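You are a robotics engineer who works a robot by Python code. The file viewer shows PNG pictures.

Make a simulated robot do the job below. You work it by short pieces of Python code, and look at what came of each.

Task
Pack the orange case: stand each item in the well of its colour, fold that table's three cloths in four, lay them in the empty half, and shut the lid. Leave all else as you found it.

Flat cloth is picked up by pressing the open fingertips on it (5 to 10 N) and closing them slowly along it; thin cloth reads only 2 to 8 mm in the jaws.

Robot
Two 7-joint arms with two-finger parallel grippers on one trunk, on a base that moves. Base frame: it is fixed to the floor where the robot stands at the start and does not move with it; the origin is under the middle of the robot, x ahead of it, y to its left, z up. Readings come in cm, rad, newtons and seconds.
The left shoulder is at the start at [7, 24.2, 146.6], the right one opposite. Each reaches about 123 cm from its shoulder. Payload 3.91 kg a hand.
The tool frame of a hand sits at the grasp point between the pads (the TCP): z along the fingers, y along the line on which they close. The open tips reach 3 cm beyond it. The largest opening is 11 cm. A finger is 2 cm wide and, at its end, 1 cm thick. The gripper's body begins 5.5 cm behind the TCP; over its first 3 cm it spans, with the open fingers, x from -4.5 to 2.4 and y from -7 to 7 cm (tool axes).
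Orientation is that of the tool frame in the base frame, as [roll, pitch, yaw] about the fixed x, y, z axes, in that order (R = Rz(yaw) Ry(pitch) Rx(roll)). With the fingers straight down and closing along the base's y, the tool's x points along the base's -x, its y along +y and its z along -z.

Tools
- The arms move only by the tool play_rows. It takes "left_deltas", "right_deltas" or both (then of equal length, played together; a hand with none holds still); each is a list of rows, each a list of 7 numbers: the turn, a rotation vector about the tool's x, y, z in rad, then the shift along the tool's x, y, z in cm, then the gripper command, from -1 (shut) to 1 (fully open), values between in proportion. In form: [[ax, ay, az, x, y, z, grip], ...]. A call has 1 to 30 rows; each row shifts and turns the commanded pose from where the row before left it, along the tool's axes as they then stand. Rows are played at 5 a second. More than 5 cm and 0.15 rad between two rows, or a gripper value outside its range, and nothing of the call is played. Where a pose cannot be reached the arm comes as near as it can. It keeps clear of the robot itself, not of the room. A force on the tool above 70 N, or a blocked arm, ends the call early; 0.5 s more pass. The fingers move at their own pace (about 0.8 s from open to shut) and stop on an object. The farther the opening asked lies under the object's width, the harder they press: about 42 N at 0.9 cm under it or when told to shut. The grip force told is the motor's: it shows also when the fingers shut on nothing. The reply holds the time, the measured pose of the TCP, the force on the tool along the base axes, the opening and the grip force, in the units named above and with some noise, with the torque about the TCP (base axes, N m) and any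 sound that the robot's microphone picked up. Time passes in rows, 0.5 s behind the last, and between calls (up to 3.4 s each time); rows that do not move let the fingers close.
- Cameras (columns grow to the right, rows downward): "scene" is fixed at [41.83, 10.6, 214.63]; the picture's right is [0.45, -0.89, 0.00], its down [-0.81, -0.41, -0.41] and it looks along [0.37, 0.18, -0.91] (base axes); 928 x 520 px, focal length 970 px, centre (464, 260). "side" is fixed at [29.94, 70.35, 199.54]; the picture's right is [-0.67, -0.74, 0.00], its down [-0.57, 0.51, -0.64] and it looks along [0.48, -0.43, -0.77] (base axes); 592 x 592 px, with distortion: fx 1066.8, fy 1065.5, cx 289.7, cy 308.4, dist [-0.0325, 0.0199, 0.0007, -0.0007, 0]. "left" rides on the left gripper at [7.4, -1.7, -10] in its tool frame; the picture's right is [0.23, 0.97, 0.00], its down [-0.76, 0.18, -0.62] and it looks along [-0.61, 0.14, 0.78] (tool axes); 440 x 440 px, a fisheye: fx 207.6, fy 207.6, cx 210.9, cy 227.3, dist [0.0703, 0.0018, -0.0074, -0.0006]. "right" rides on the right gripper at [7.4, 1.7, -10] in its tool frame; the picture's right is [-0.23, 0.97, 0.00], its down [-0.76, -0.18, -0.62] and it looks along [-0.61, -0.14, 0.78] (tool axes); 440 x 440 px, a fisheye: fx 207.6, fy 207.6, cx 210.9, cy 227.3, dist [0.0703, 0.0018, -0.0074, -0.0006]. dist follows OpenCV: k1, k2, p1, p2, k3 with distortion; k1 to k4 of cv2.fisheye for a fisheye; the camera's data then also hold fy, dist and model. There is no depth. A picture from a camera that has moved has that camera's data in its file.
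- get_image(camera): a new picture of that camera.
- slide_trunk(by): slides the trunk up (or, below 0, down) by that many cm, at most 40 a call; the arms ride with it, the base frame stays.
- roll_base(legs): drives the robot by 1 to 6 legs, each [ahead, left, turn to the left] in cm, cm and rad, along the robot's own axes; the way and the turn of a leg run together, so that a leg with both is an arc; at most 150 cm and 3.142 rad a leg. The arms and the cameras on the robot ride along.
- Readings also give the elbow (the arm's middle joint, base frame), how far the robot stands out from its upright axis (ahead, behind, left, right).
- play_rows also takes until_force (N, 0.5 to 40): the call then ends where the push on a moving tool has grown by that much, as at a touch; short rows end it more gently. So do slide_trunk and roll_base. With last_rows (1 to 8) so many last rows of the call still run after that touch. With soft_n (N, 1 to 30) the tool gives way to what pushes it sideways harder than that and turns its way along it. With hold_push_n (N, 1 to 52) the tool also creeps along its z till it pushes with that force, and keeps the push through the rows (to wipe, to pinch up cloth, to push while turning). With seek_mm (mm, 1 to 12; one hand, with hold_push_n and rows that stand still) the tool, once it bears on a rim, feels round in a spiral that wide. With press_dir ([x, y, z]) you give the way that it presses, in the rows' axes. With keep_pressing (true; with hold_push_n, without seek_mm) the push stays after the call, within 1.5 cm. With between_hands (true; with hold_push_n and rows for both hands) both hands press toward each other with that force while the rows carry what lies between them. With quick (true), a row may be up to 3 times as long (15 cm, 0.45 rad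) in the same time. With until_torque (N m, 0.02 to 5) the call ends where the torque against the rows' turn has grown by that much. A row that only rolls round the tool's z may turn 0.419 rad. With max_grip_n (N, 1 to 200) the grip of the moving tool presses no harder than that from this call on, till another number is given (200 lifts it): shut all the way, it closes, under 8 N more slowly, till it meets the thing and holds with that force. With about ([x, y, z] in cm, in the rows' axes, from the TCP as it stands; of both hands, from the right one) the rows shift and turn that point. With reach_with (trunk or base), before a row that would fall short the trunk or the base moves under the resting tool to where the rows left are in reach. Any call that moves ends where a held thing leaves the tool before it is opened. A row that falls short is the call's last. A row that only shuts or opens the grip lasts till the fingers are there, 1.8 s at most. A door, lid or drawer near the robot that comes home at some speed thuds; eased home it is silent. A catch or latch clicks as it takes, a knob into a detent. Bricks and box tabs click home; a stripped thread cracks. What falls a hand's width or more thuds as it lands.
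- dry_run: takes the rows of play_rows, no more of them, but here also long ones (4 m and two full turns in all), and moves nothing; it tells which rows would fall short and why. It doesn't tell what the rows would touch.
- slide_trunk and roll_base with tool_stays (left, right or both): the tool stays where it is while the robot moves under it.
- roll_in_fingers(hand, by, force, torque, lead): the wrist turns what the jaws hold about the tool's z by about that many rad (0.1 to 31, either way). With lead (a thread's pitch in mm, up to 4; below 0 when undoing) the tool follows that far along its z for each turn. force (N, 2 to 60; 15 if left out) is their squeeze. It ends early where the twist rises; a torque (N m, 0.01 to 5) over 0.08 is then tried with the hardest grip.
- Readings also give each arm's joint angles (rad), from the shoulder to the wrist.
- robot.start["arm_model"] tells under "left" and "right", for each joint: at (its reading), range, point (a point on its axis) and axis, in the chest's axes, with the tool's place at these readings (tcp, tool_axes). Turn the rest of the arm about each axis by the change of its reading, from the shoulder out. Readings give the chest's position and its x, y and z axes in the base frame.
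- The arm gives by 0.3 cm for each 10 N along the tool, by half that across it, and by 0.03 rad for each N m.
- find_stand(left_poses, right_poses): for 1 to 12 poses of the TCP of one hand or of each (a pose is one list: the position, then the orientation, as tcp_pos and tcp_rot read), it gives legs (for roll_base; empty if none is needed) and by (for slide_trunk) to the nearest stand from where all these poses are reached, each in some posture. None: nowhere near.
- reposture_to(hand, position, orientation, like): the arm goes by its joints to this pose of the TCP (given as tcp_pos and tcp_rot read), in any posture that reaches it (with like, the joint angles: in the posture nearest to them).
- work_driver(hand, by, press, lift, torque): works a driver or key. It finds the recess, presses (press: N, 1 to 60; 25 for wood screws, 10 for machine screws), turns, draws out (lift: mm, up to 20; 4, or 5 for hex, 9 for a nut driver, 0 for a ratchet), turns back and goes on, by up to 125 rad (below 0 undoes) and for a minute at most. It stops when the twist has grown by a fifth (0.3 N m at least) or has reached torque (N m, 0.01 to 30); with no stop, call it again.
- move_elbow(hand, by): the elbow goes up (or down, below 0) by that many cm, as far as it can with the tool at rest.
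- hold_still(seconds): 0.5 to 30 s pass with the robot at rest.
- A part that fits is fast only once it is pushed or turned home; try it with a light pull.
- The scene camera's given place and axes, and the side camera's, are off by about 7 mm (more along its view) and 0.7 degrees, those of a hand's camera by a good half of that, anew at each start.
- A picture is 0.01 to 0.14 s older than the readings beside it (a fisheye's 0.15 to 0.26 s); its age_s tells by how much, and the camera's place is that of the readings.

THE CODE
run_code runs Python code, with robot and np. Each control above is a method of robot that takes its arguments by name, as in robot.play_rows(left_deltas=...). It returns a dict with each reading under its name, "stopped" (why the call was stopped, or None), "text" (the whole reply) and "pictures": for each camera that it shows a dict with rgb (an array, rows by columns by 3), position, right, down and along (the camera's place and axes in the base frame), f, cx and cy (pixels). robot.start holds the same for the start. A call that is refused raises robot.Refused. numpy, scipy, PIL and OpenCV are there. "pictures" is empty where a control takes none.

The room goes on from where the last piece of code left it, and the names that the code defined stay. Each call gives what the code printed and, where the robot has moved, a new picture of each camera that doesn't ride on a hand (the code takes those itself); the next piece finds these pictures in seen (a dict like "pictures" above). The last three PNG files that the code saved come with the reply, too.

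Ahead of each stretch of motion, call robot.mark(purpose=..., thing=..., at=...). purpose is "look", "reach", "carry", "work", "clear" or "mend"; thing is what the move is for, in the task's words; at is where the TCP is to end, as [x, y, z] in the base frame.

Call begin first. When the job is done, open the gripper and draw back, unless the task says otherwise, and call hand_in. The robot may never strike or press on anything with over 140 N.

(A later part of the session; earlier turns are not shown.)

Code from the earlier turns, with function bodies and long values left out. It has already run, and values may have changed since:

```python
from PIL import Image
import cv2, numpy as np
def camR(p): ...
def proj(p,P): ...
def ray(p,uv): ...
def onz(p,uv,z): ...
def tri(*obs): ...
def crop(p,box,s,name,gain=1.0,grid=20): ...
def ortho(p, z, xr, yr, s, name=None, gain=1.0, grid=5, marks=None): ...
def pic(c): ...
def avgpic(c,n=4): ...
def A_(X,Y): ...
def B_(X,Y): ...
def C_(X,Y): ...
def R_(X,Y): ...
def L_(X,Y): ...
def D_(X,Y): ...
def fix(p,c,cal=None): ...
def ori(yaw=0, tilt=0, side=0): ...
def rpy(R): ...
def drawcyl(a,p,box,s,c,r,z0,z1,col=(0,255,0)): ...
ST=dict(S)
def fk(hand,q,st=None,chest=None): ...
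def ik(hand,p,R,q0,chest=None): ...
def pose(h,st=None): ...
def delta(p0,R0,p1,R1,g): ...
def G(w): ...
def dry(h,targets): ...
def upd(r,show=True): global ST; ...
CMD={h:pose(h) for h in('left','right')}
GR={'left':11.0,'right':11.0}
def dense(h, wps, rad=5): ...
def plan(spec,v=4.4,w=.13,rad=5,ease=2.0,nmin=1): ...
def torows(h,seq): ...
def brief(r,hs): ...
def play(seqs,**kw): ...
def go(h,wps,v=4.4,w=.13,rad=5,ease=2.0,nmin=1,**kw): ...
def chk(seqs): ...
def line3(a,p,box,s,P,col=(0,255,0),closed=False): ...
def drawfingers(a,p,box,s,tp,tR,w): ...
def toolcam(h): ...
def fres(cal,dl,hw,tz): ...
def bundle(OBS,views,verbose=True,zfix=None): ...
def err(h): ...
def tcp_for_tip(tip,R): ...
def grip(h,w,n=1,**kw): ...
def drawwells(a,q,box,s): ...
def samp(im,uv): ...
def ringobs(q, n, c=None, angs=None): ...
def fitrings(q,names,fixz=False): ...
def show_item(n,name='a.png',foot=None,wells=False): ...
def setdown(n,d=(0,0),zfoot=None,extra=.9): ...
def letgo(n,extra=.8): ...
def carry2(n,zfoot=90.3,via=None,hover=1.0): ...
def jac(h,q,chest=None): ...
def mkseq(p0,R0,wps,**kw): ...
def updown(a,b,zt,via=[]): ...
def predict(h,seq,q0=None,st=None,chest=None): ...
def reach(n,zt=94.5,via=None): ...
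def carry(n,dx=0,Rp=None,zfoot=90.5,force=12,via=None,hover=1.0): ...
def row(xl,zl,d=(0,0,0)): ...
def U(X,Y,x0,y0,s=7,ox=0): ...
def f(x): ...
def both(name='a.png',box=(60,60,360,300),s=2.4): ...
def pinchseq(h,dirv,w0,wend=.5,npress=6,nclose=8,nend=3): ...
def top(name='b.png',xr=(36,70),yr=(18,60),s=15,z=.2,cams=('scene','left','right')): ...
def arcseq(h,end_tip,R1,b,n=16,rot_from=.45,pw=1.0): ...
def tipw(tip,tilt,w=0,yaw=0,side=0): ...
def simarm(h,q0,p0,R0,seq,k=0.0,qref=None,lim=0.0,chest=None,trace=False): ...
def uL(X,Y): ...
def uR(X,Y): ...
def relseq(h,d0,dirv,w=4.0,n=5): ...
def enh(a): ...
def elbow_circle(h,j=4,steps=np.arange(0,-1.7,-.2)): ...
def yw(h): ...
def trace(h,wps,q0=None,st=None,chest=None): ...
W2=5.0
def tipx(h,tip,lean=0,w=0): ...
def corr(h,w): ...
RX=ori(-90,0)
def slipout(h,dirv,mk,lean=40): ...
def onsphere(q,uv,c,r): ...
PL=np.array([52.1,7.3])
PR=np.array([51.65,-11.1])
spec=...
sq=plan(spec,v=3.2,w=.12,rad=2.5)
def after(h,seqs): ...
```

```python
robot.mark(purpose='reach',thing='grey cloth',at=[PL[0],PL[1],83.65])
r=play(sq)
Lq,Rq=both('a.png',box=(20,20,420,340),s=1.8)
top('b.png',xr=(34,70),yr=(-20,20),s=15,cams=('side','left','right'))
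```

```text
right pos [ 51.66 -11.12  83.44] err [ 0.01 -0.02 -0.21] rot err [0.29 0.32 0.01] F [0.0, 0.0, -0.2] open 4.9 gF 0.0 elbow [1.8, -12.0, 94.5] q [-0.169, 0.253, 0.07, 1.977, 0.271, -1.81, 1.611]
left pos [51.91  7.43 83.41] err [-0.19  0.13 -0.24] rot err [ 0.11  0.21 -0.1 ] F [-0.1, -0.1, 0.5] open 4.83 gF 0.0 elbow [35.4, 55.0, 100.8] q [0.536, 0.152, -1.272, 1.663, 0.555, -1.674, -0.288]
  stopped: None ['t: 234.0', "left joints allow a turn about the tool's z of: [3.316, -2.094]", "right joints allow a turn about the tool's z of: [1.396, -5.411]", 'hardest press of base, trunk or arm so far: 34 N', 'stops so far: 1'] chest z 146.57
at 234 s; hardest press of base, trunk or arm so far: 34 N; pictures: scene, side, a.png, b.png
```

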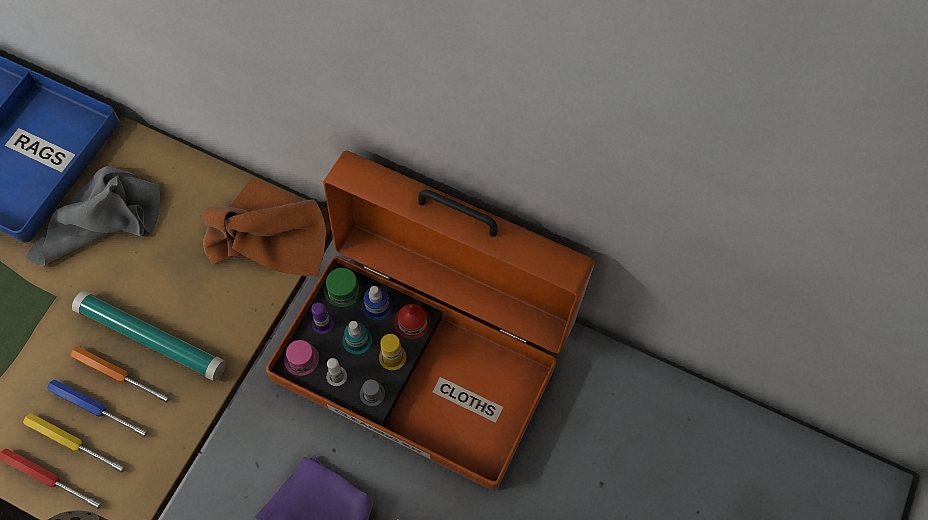

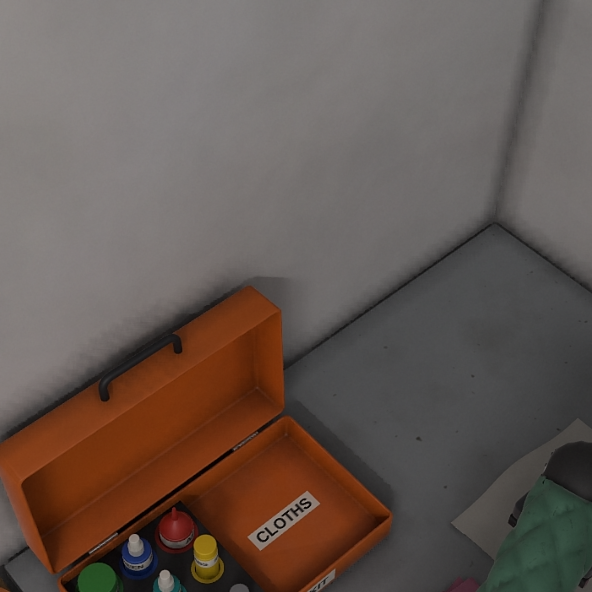

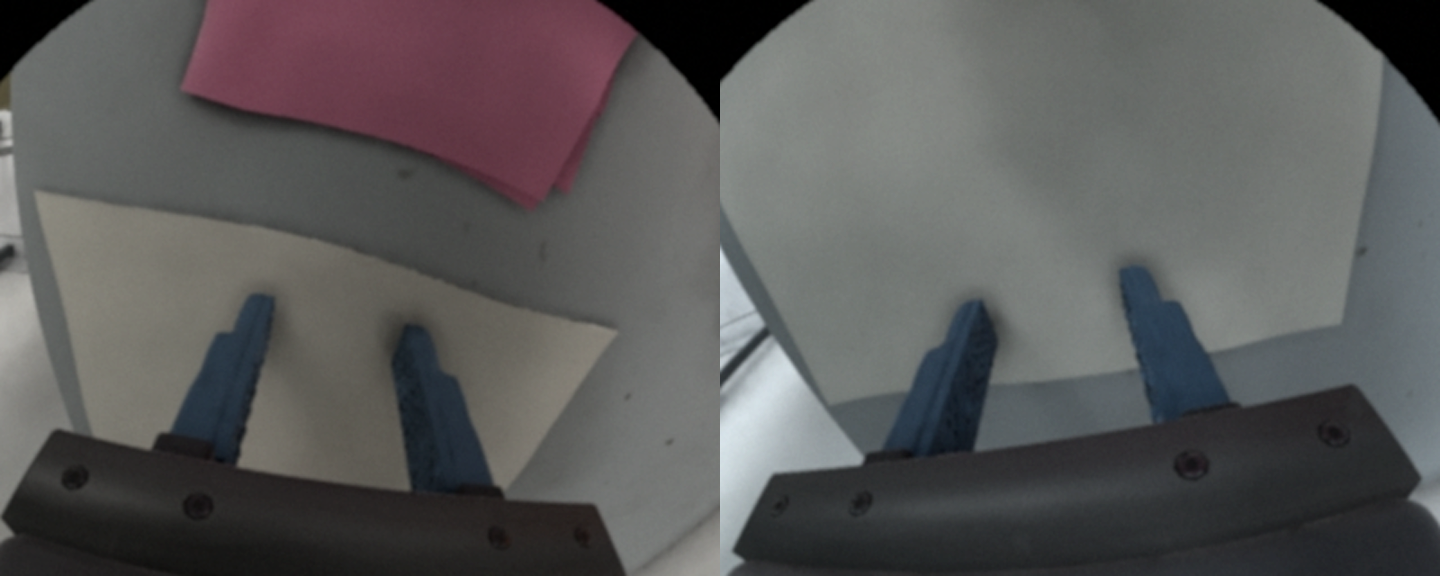

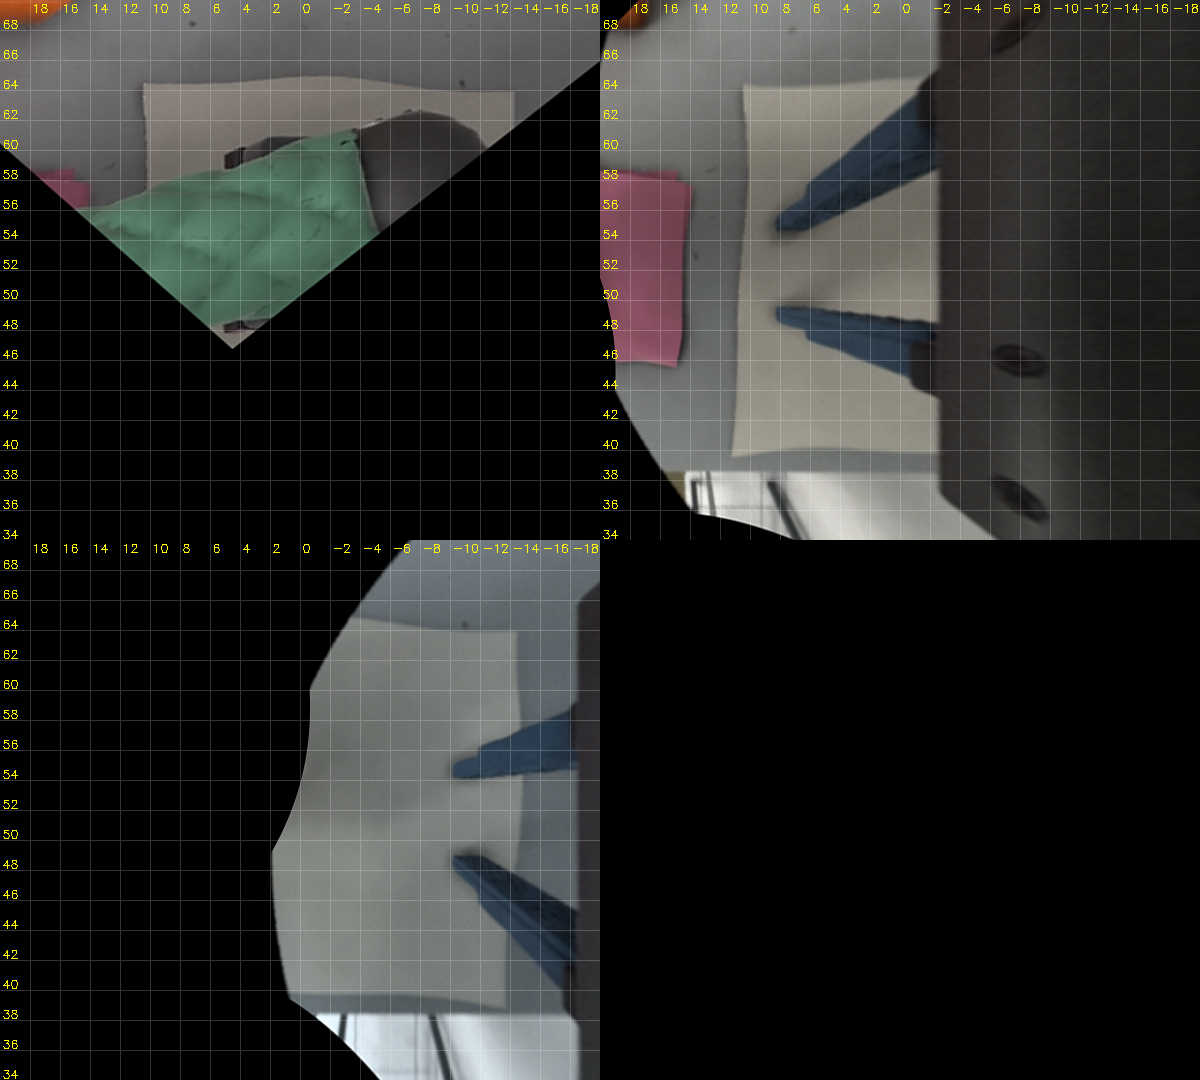

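```python
robot.mark(purpose='work',thing='grey cloth',at=[PL[0],PL[1],83.1])
r=play({h:pinchseq(h,[0,0,0],W2,wend=1.3,npress=4,nclose=5,nend=2) for h in ('left','right')},hold_push_n=7)
for h in ('left','right'): CMD[h]=(CMD[h][0],RX)
Lq,Rq=both('a.png',box=(20,20,420,340),s=1.8)
top('b.png',xr=(34,70),yr=(-20,20),s=15,cams=('left','right'))
```

```text
left pos [51.94  7.31 83.12] err [-0.16  0.01 -0.53] rot err [ 0.11 -0.09 -0.1 ] F [-0.9, -1.0, 8.7] open 0.24 gF 41.7 elbow [35.4, 54.9, 100.7] q [0.534, 0.15, -1.274, 1.655, 0.55, -1.667, -0.29]
right pos [ 51.65 -11.12  83.17] err [ 0.   -0.02 -0.48] rot err [0.52 0.02 0.13] F [0.6, 1.6, 5.6] open 0.21 gF 42.5 elbow [1.8, -11.8, 94.4] q [-0.171, 0.25, 0.072, 1.972, 0.272, -1.801, 1.606]
  stopped: None ['t: 240.2', "left joints allow a turn about the tool's z of: [3.316, -2.094]", "right joints allow a turn about the tool's z of: [1.222, -5.411]", 'hardest press of base, trunk or arm so far: 34 N', 'stops so far: 1'] chest z 146.57
at 240 s; hardest press of base, trunk or arm so far: 34 N; pictures: scene, side, a.png, b.png
```

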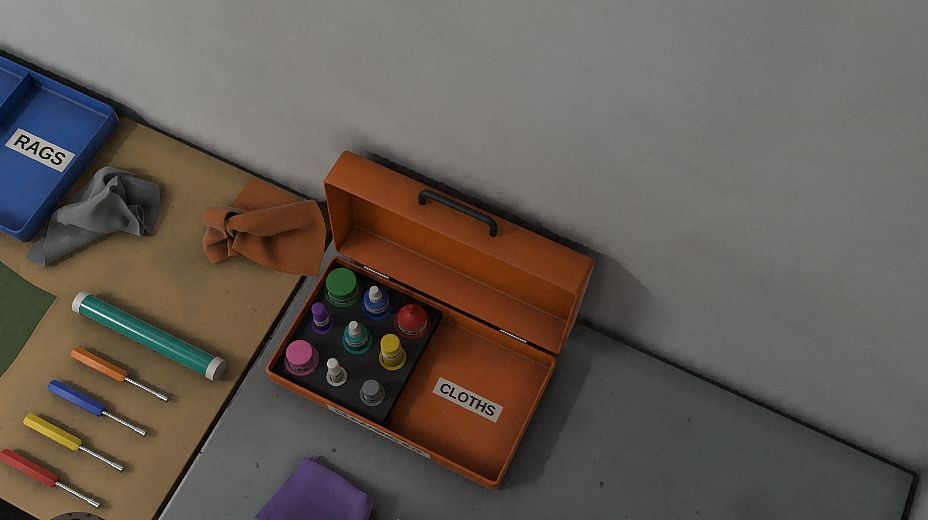

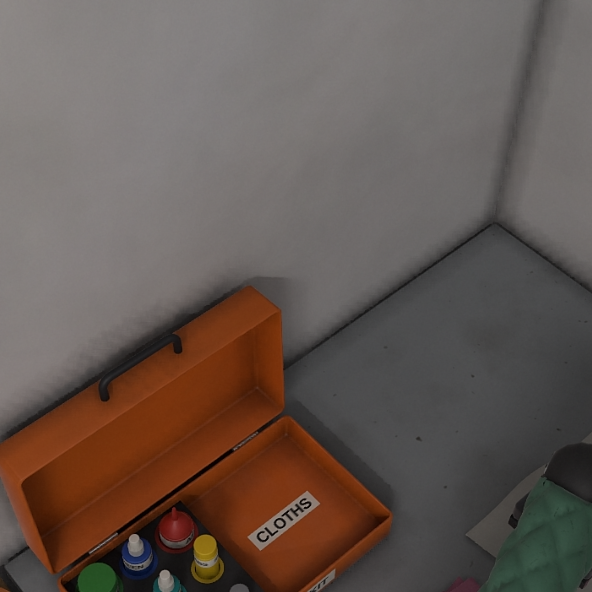

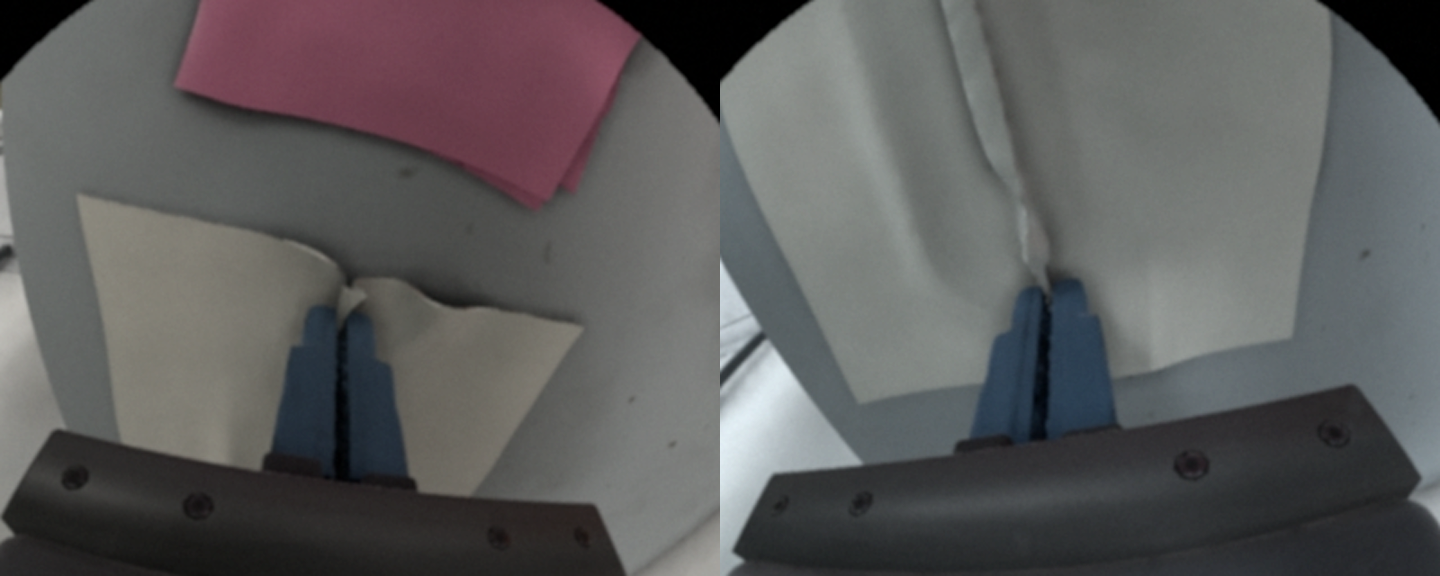

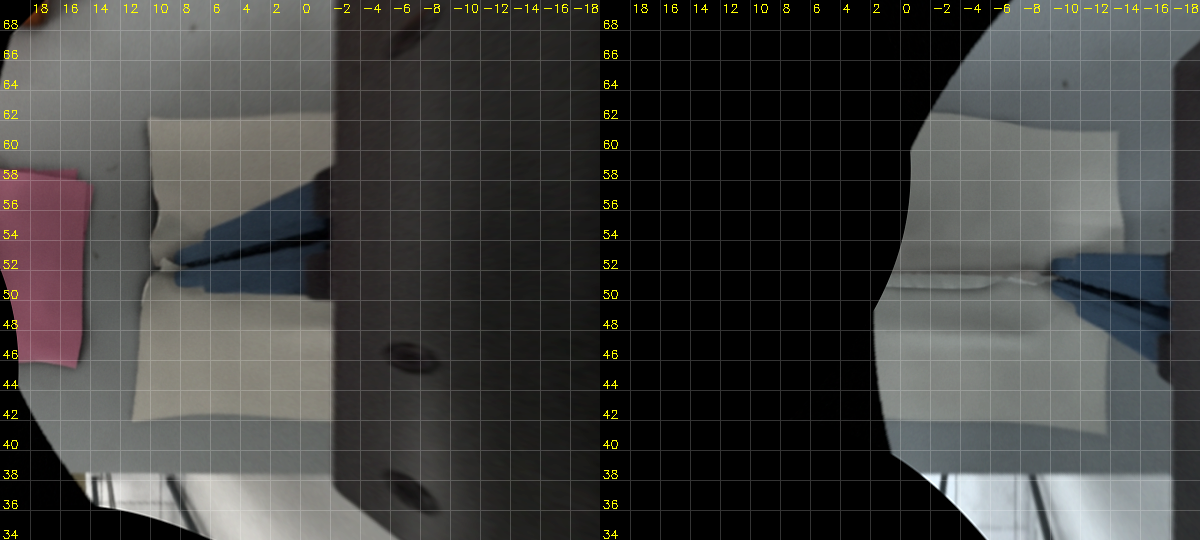

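```python
DX={'left':.15,'right':-.15};Y={'left':7.3,'right':-11.1}
robot.mark(purpose='work',thing='grey cloth',at=[61,7.3,95.8])
sq=plan({h:[tipx(h,[52.4+DX[h],Y[h],88],2),tipx(h,[61+DX[h],Y[h],92.8],8)] for h in Y},v=1.8,w=.09)
print(chk(sq));pr=predict('right',sq['right']);print(pr)
assert pr['el_ymin']>-23
r=play(sq)
Lq,Rq=both('a.png',box=(20,20,420,340),s=1.8)
```

```text
every row is in reach
{'el_ymin': np.float64(-13.1), 'el_zmin': np.float64(94.2), 'wr_ymin': np.float64(-11.7), 'el': array([ 11.28, -13.12,  94.39]), 'wr': array([ 56.9 , -11.7 , 114.95]), 'q': array([ 0.02,  0.26,  0.08,  2.04,  0.3 , -1.92,  1.63]), 'margin': np.float64(0.08)}
left pos [60.73  7.36 95.48] err [-0.    0.06 -0.29] rot err [ 0.17  0.12 -0.1 ] F [0.1, 0.0, 0.2] open 0.21 gF 41.9 elbow [42.0, 54.3, 105.5] q [0.681, 0.136, -1.208, 1.726, 0.559, -1.777, -0.302]
right pos [ 60.42 -11.16  95.46] err [-0.01 -0.06 -0.31] rot err [ 0.11  0.29 -0.1 ] F [0.0, 0.0, -0.5] open 0.21 gF 42.0 elbow [11.3, -12.3, 94.5] q [0.012, 0.26, 0.082, 2.046, 0.284, -1.92, 1.623]
  stopped: None ['t: 243.1', "left joints allow a turn about the tool's z of: [3.142, -1.92]", "right joints allow a turn about the tool's z of: [1.396, -5.411]", 'hardest press of base, trunk or arm so far: 34 N', 'stops so far: 1'] chest z 146.56
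at 244 s; hardest press of base, trunk or arm so far: 34 N; pictures: scene, side, a.png
```

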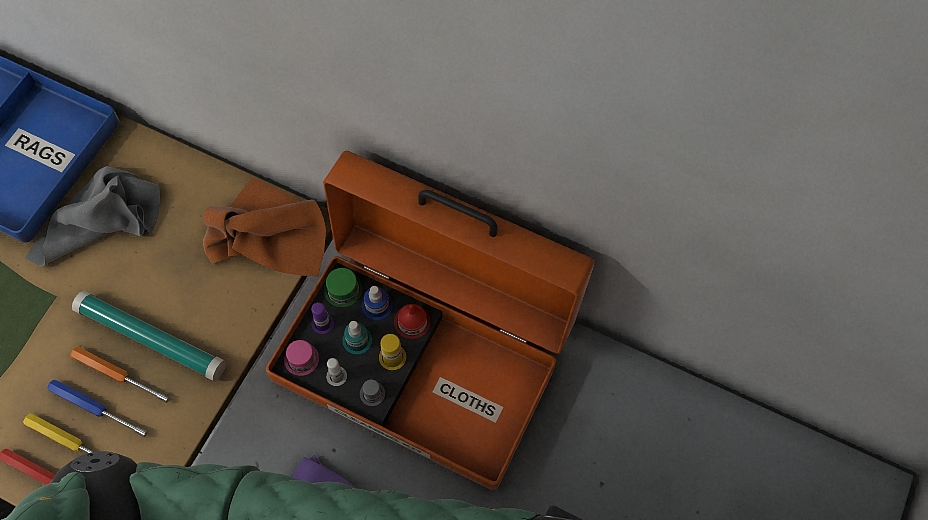

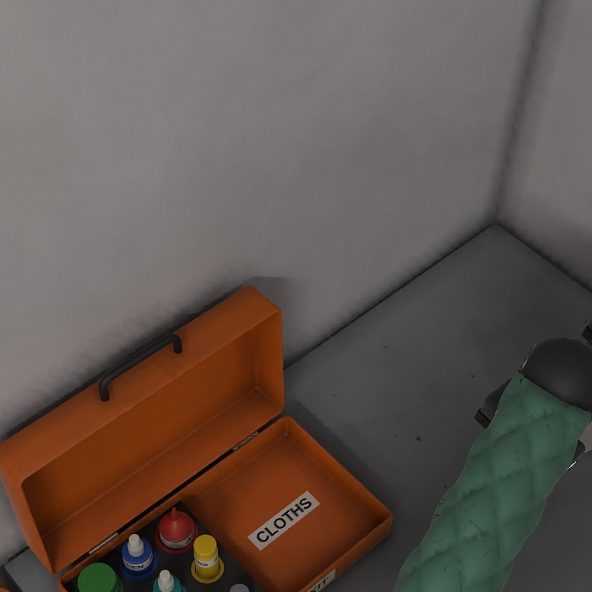

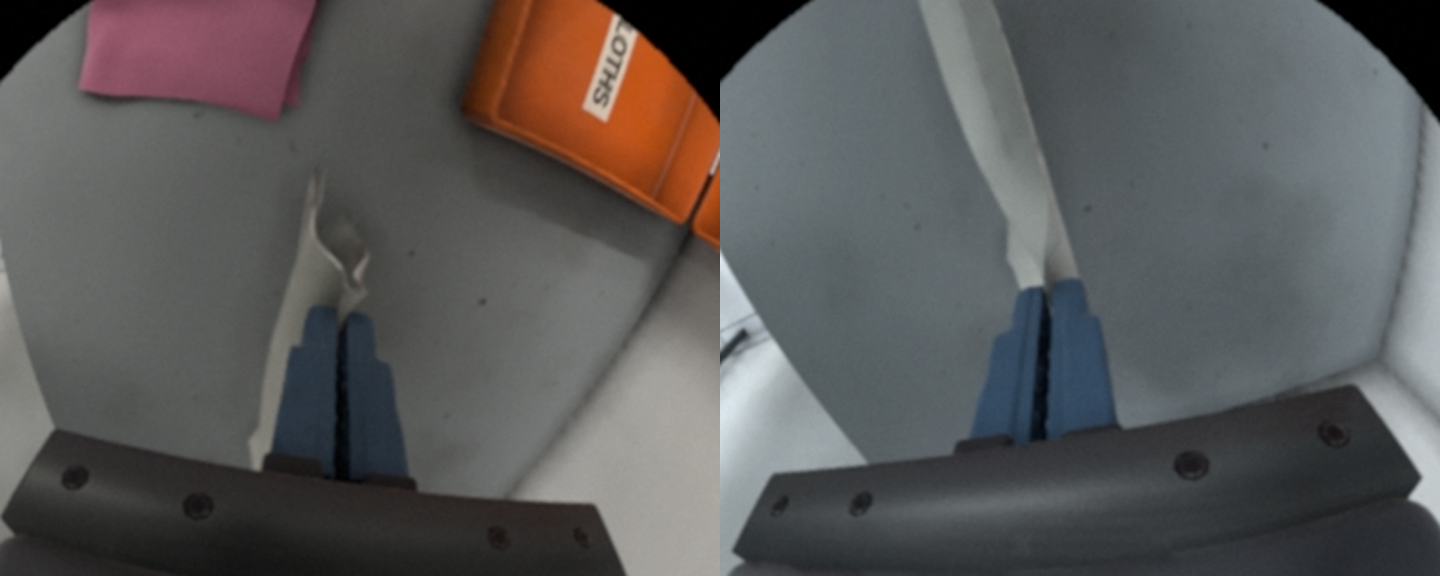

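```python
robot.mark(purpose='work',thing='grey cloth',at=[47.5,7.3,84.5])
sq=plan({h:[tipx(h,[60.2+DX[h],Y[h],90.9],10),tipx(h,[53.6+DX[h],Y[h],84.3],28),tipx(h,[49.3+DX[h],Y[h],82.2],40)] for h in Y},v=1.6,w=.09)
print(chk(sq));pr=predict('right',sq['right']);print(pr)
assert pr['el_ymin']>-23
r=play(sq)
Lq,Rq=both('a.png',box=(20,20,420,340),s=1.8)
top('b.png',xr=(34,70),yr=(-20,20),s=15,cams=('left','right'))
```

```text
every row is in reach
{'el_ymin': np.float64(-12.9), 'el_zmin': np.float64(93.9), 'wr_ymin': np.float64(-11.7), 'el': array([-15.8 ,  -7.77,  97.97]), 'wr': array([ 34.09, -11.65,  99.18]), 'q': array([-0.51,  0.15,  0.18,  2.15,  0.27, -0.97,  1.5 ]), 'margin': np.float64(0.11)}
left pos [47.51  7.39 84.2 ] err [-0.01  0.09 -0.3 ] rot err [-0.11  0.09  0.13] F [0.0, -0.2, 0.4] open 0.24 gF 41.7 elbow [33.9, 57.6, 100.2] q [0.525, 0.202, -1.566, 1.817, -0.175, -1.611, -0.01]
right pos [ 47.25 -11.13  84.2 ] err [ 0.03 -0.03 -0.3 ] rot err [-0.    0.2   0.18] F [0.5, -1.4, -0.9] open 0.21 gF 42.6 elbow [-15.2, -7.2, 98.0] q [-0.497, 0.155, 0.173, 2.142, 0.265, -0.967, 1.496]
  stopped: None ['t: 247.1', "left joints allow a turn about the tool's z of: [4.014, -2.793]", "right joints allow a turn about the tool's z of: [0.524, -6.283]", 'hardest press of base, trunk or arm so far: 34 N', 'stops so far: 1'] chest z 146.57
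at 247 s; hardest press of base, trunk or arm so far: 34 N; pictures: scene, side, a.png, b.png
```

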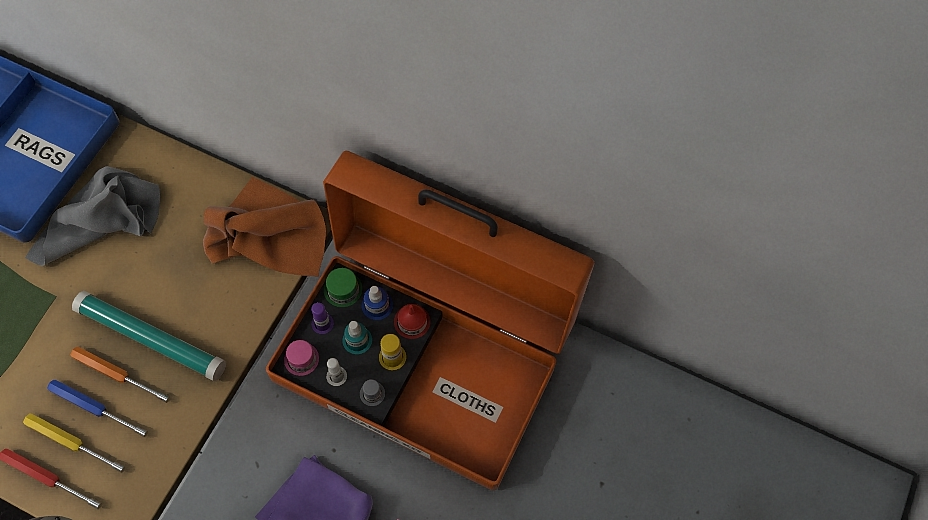

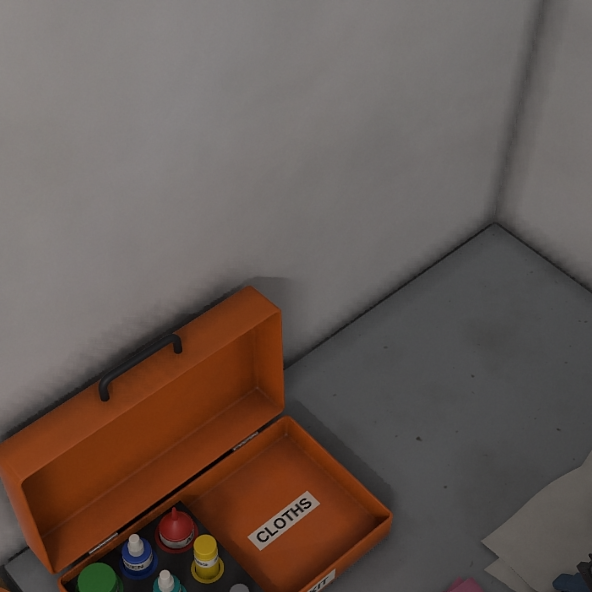

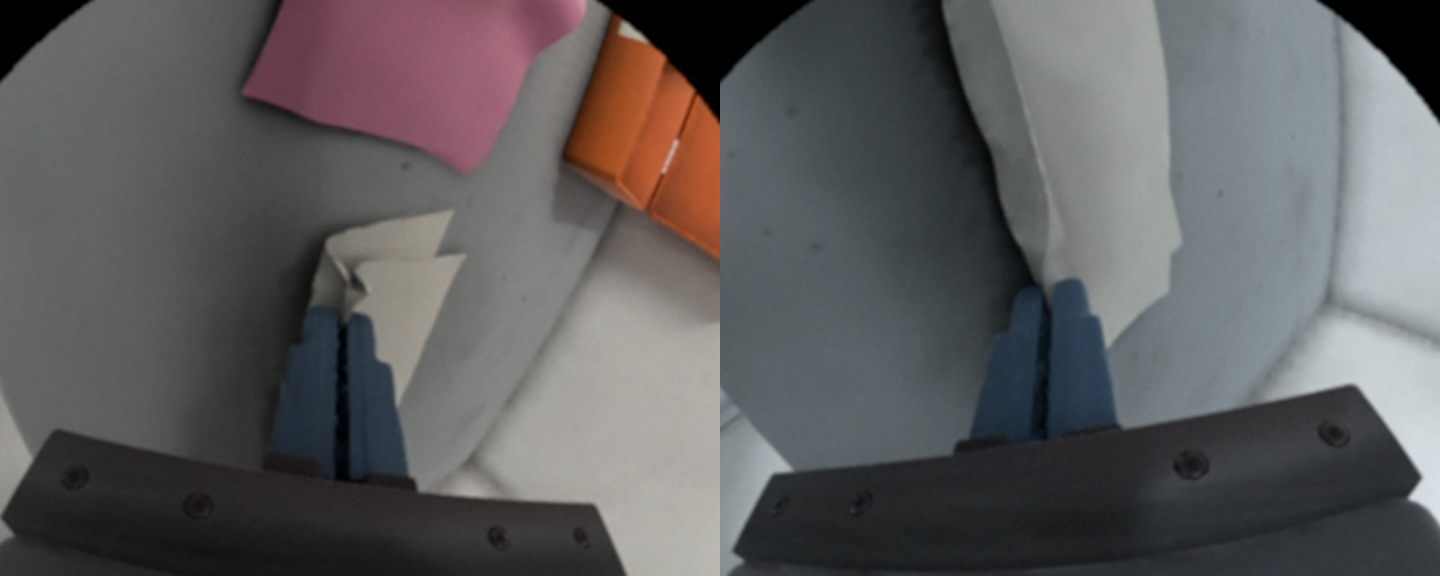

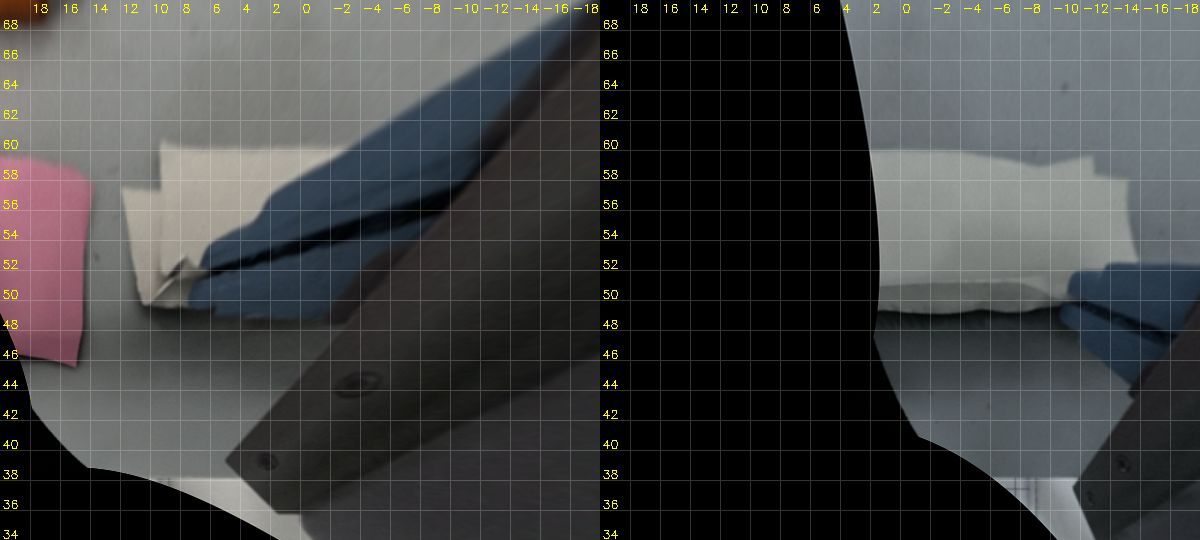

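```python
Sq=fix(avgpic('side',4),'side')
a=crop(Sq,(452,432,592,592),5,None,2.2,0)
b=crop(Lq,(160,110,300,270),5,None,1.4,0)
Image.fromarray(np.hstack([a,b])).save('a.png')
c=crop(Rq,(120,20,320,240),4,None,1.6,0);Image.fromarray(c).save('c.png')
Image.fromarray(ortho(Sq,80.2,(44,66),(-18,18),25,gain=2.2,grid=2)).save('b.png')
```

```text
at 247 s; hardest press of base, trunk or arm so far: 34 N; pictures: a.png, c.png, b.png
```

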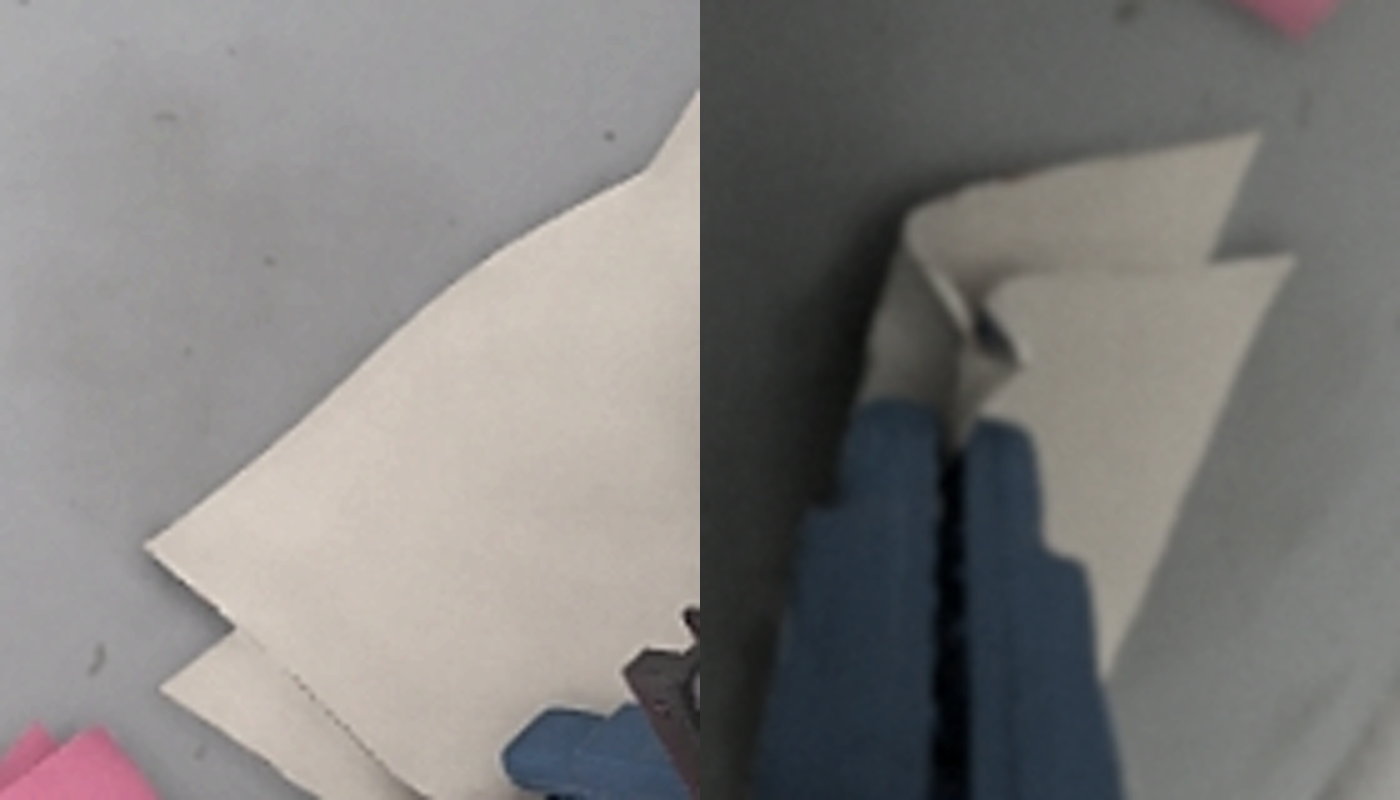

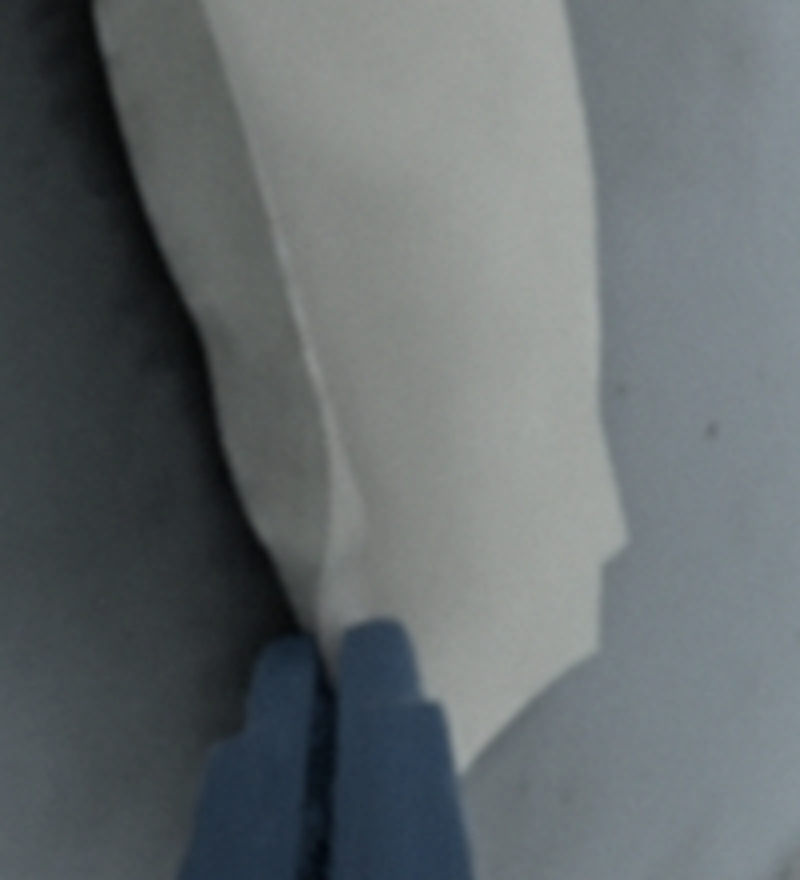

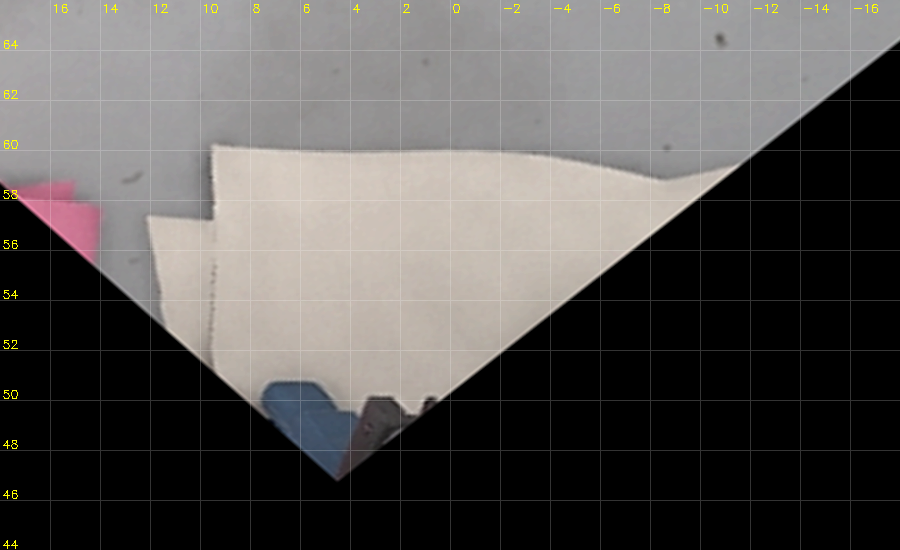

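```python
robot.mark(purpose='work',thing='grey cloth',at=[43.5,7.3,84.6])
sq=plan({h:[tipx(h,[45.3+DX[h],Y[h],82.3],40)] for h in Y},v=1.0,w=.09)
print(len(sq['left']),chk(sq));pr=predict('right',sq['right']);print(pr)
assert pr['el_ymin']>-23
r=play(sq)
Lq,Rq=both('a.png',box=(20,20,420,340),s=1.8)
top('b.png',xr=(34,70),yr=(-20,20),s=15,cams=('left','right','side'))
```

```text
7 every row is in reach
{'el_ymin': np.float64(-7.7), 'el_zmin': np.float64(97.9), 'wr_ymin': np.float64(-11.5), 'el': array([-19.69,  -7.55,  99.7 ]), 'wr': array([ 30.21, -11.51,  99.16]), 'q': array([-0.58,  0.15,  0.19,  2.19,  0.28, -0.93,  1.49]), 'margin': np.float64(0.33)}
left pos [43.5   7.41 84.26] err [-0.02  0.11 -0.34] rot err [-0.11  0.09  0.13] F [0.0, -0.3, 0.3] open 0.24 gF 41.9 elbow [32.5, 57.6, 99.4] q [0.497, 0.202, -1.602, 1.857, -0.209, -1.656, 0.016]
right pos [ 43.22 -11.14  84.27] err [-0.   -0.04 -0.33] rot err [-0.    0.2   0.18] F [0.1, -1.2, -0.7] open 0.21 gF 41.8 elbow [-19.1, -7.1, 100.0] q [-0.579, 0.152, 0.185, 2.183, 0.278, -0.93, 1.491]
  stopped: None ['t: 248.8', "left joints allow a turn about the tool's z of: [4.014, -2.793]", "right joints allow a turn about the tool's z of: [0.524, -6.283]", 'hardest press of base, trunk or arm so far: 34 N', 'stops so far: 1'] chest z 146.56
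at 249 s; hardest press of base, trunk or arm so far: 34 N; pictures: scene, side, a.png, b.png
```

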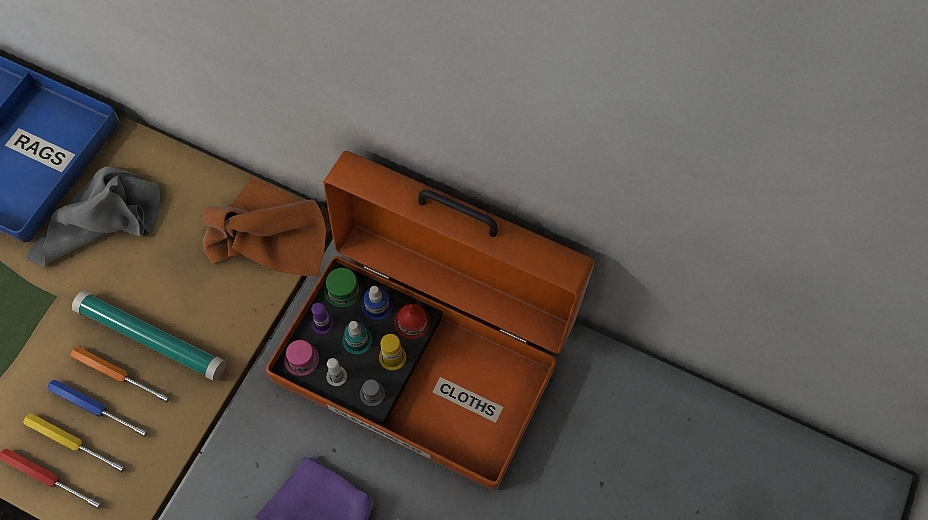

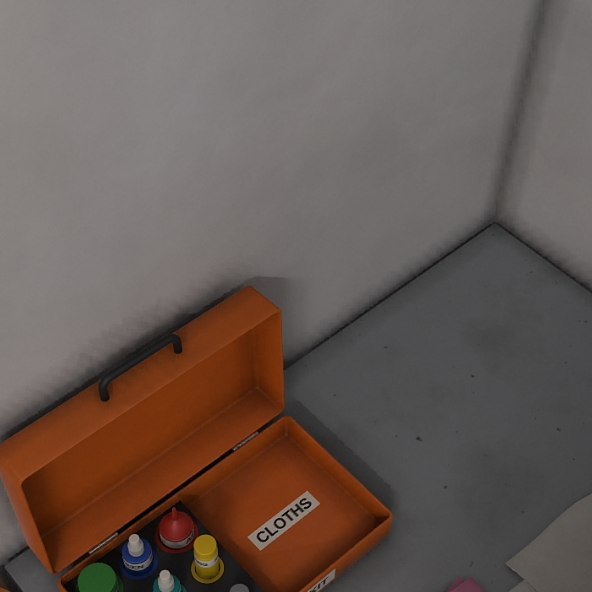

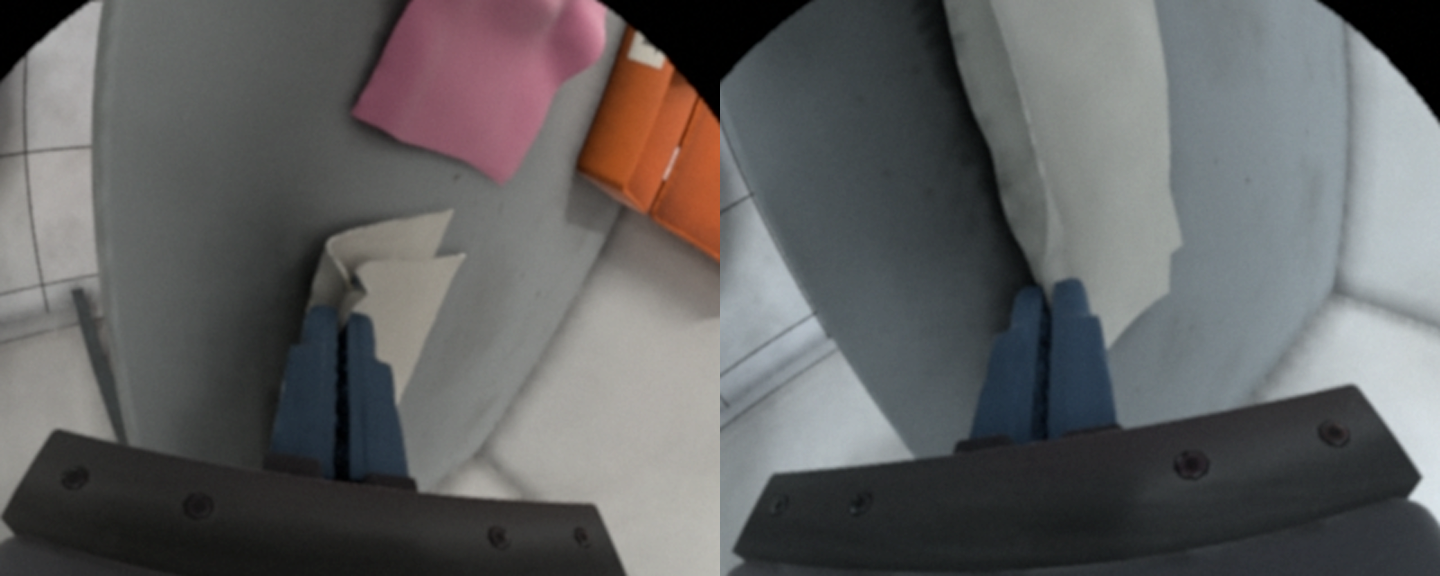

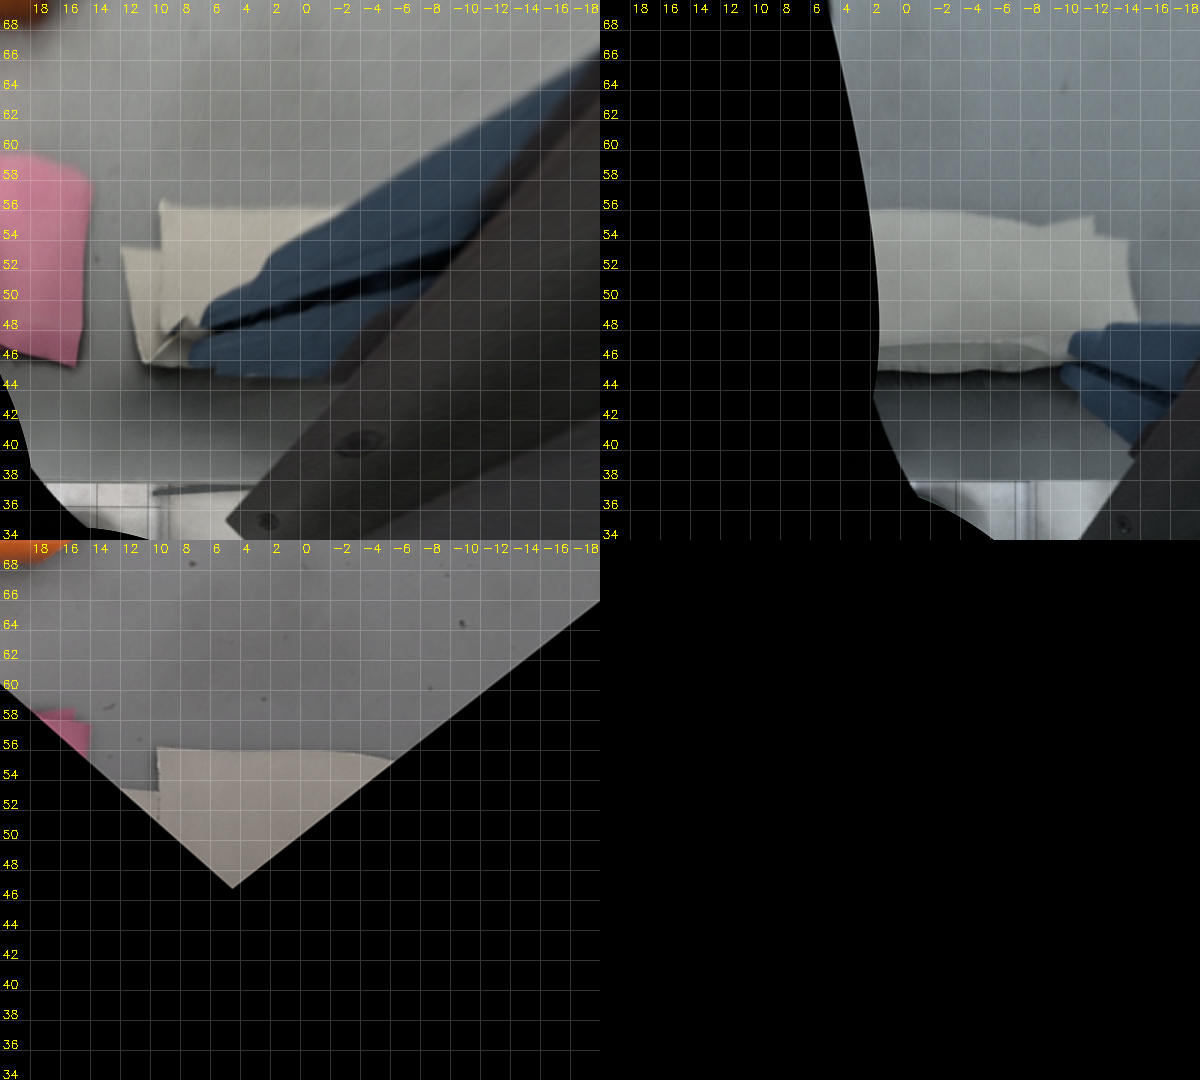

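```python
robot.mark(purpose='mend',thing='grey cloth',at=[60.5,7.3,96.2])
sq=plan({h:[tipx(h,[50+DX[h],Y[h],88.5],22),tipx(h,[56+DX[h],Y[h],93.2],10),tipx(h,[61+DX[h],Y[h],93.2],8)] for h in Y},v=1.8,w=.09)
print(len(sq['left']),chk(sq));pr=predict('right',sq['right']);print(pr)
assert pr['el_ymin']>-23
r=play(sq)
Lq,Rq=both('a.png',box=(120,20,320,240),s=3.6)
Sq=fix(avgpic('side',4),'side');crop(Sq,(412,392,592,592),4,'b.png',2.2,0)
```

```text
15 every row is in reach
{'el_ymin': np.float64(-13.6), 'el_zmin': np.float64(94.3), 'wr_ymin': np.float64(-11.5), 'el': array([ 11.29, -13.62,  94.56]), 'wr': array([ 56.98, -11.53, 114.91]), 'q': array([ 0.02,  0.27,  0.07,  2.03,  0.3 , -1.92,  1.64]), 'margin': np.float64(0.09)}
left pos [60.77  7.34 95.85] err [ 0.04  0.04 -0.32] rot err [ 0.11 -0.23 -0.1 ] F [0.0, -0.1, 0.2] open 0.21 gF 41.5 elbow [41.3, 53.9, 104.9] q [0.661, 0.129, -1.183, 1.731, 0.532, -1.791, -0.323]
right pos [ 60.43 -11.19  95.82] err [-0.   -0.09 -0.35] rot err [ 0.17 -0.11  0.01] F [0.2, 0.1, -0.8] open 0.21 gF 42.1 elbow [11.3, -13.3, 94.8] q [0.01, 0.278, 0.072, 2.051, 0.302, -1.913, 1.642]
  stopped: None ['t: 252.4', "left joints allow a turn about the tool's z of: [3.142, -1.745]", "right joints allow a turn about the tool's z of: [1.396, -5.411]", 'hardest press of base, trunk or arm so far: 34 N', 'stops so far: 1'] chest z 146.6
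at 253 s; hardest press of base, trunk or arm so far: 34 N; pictures: scene, side, a.png, b.png
```

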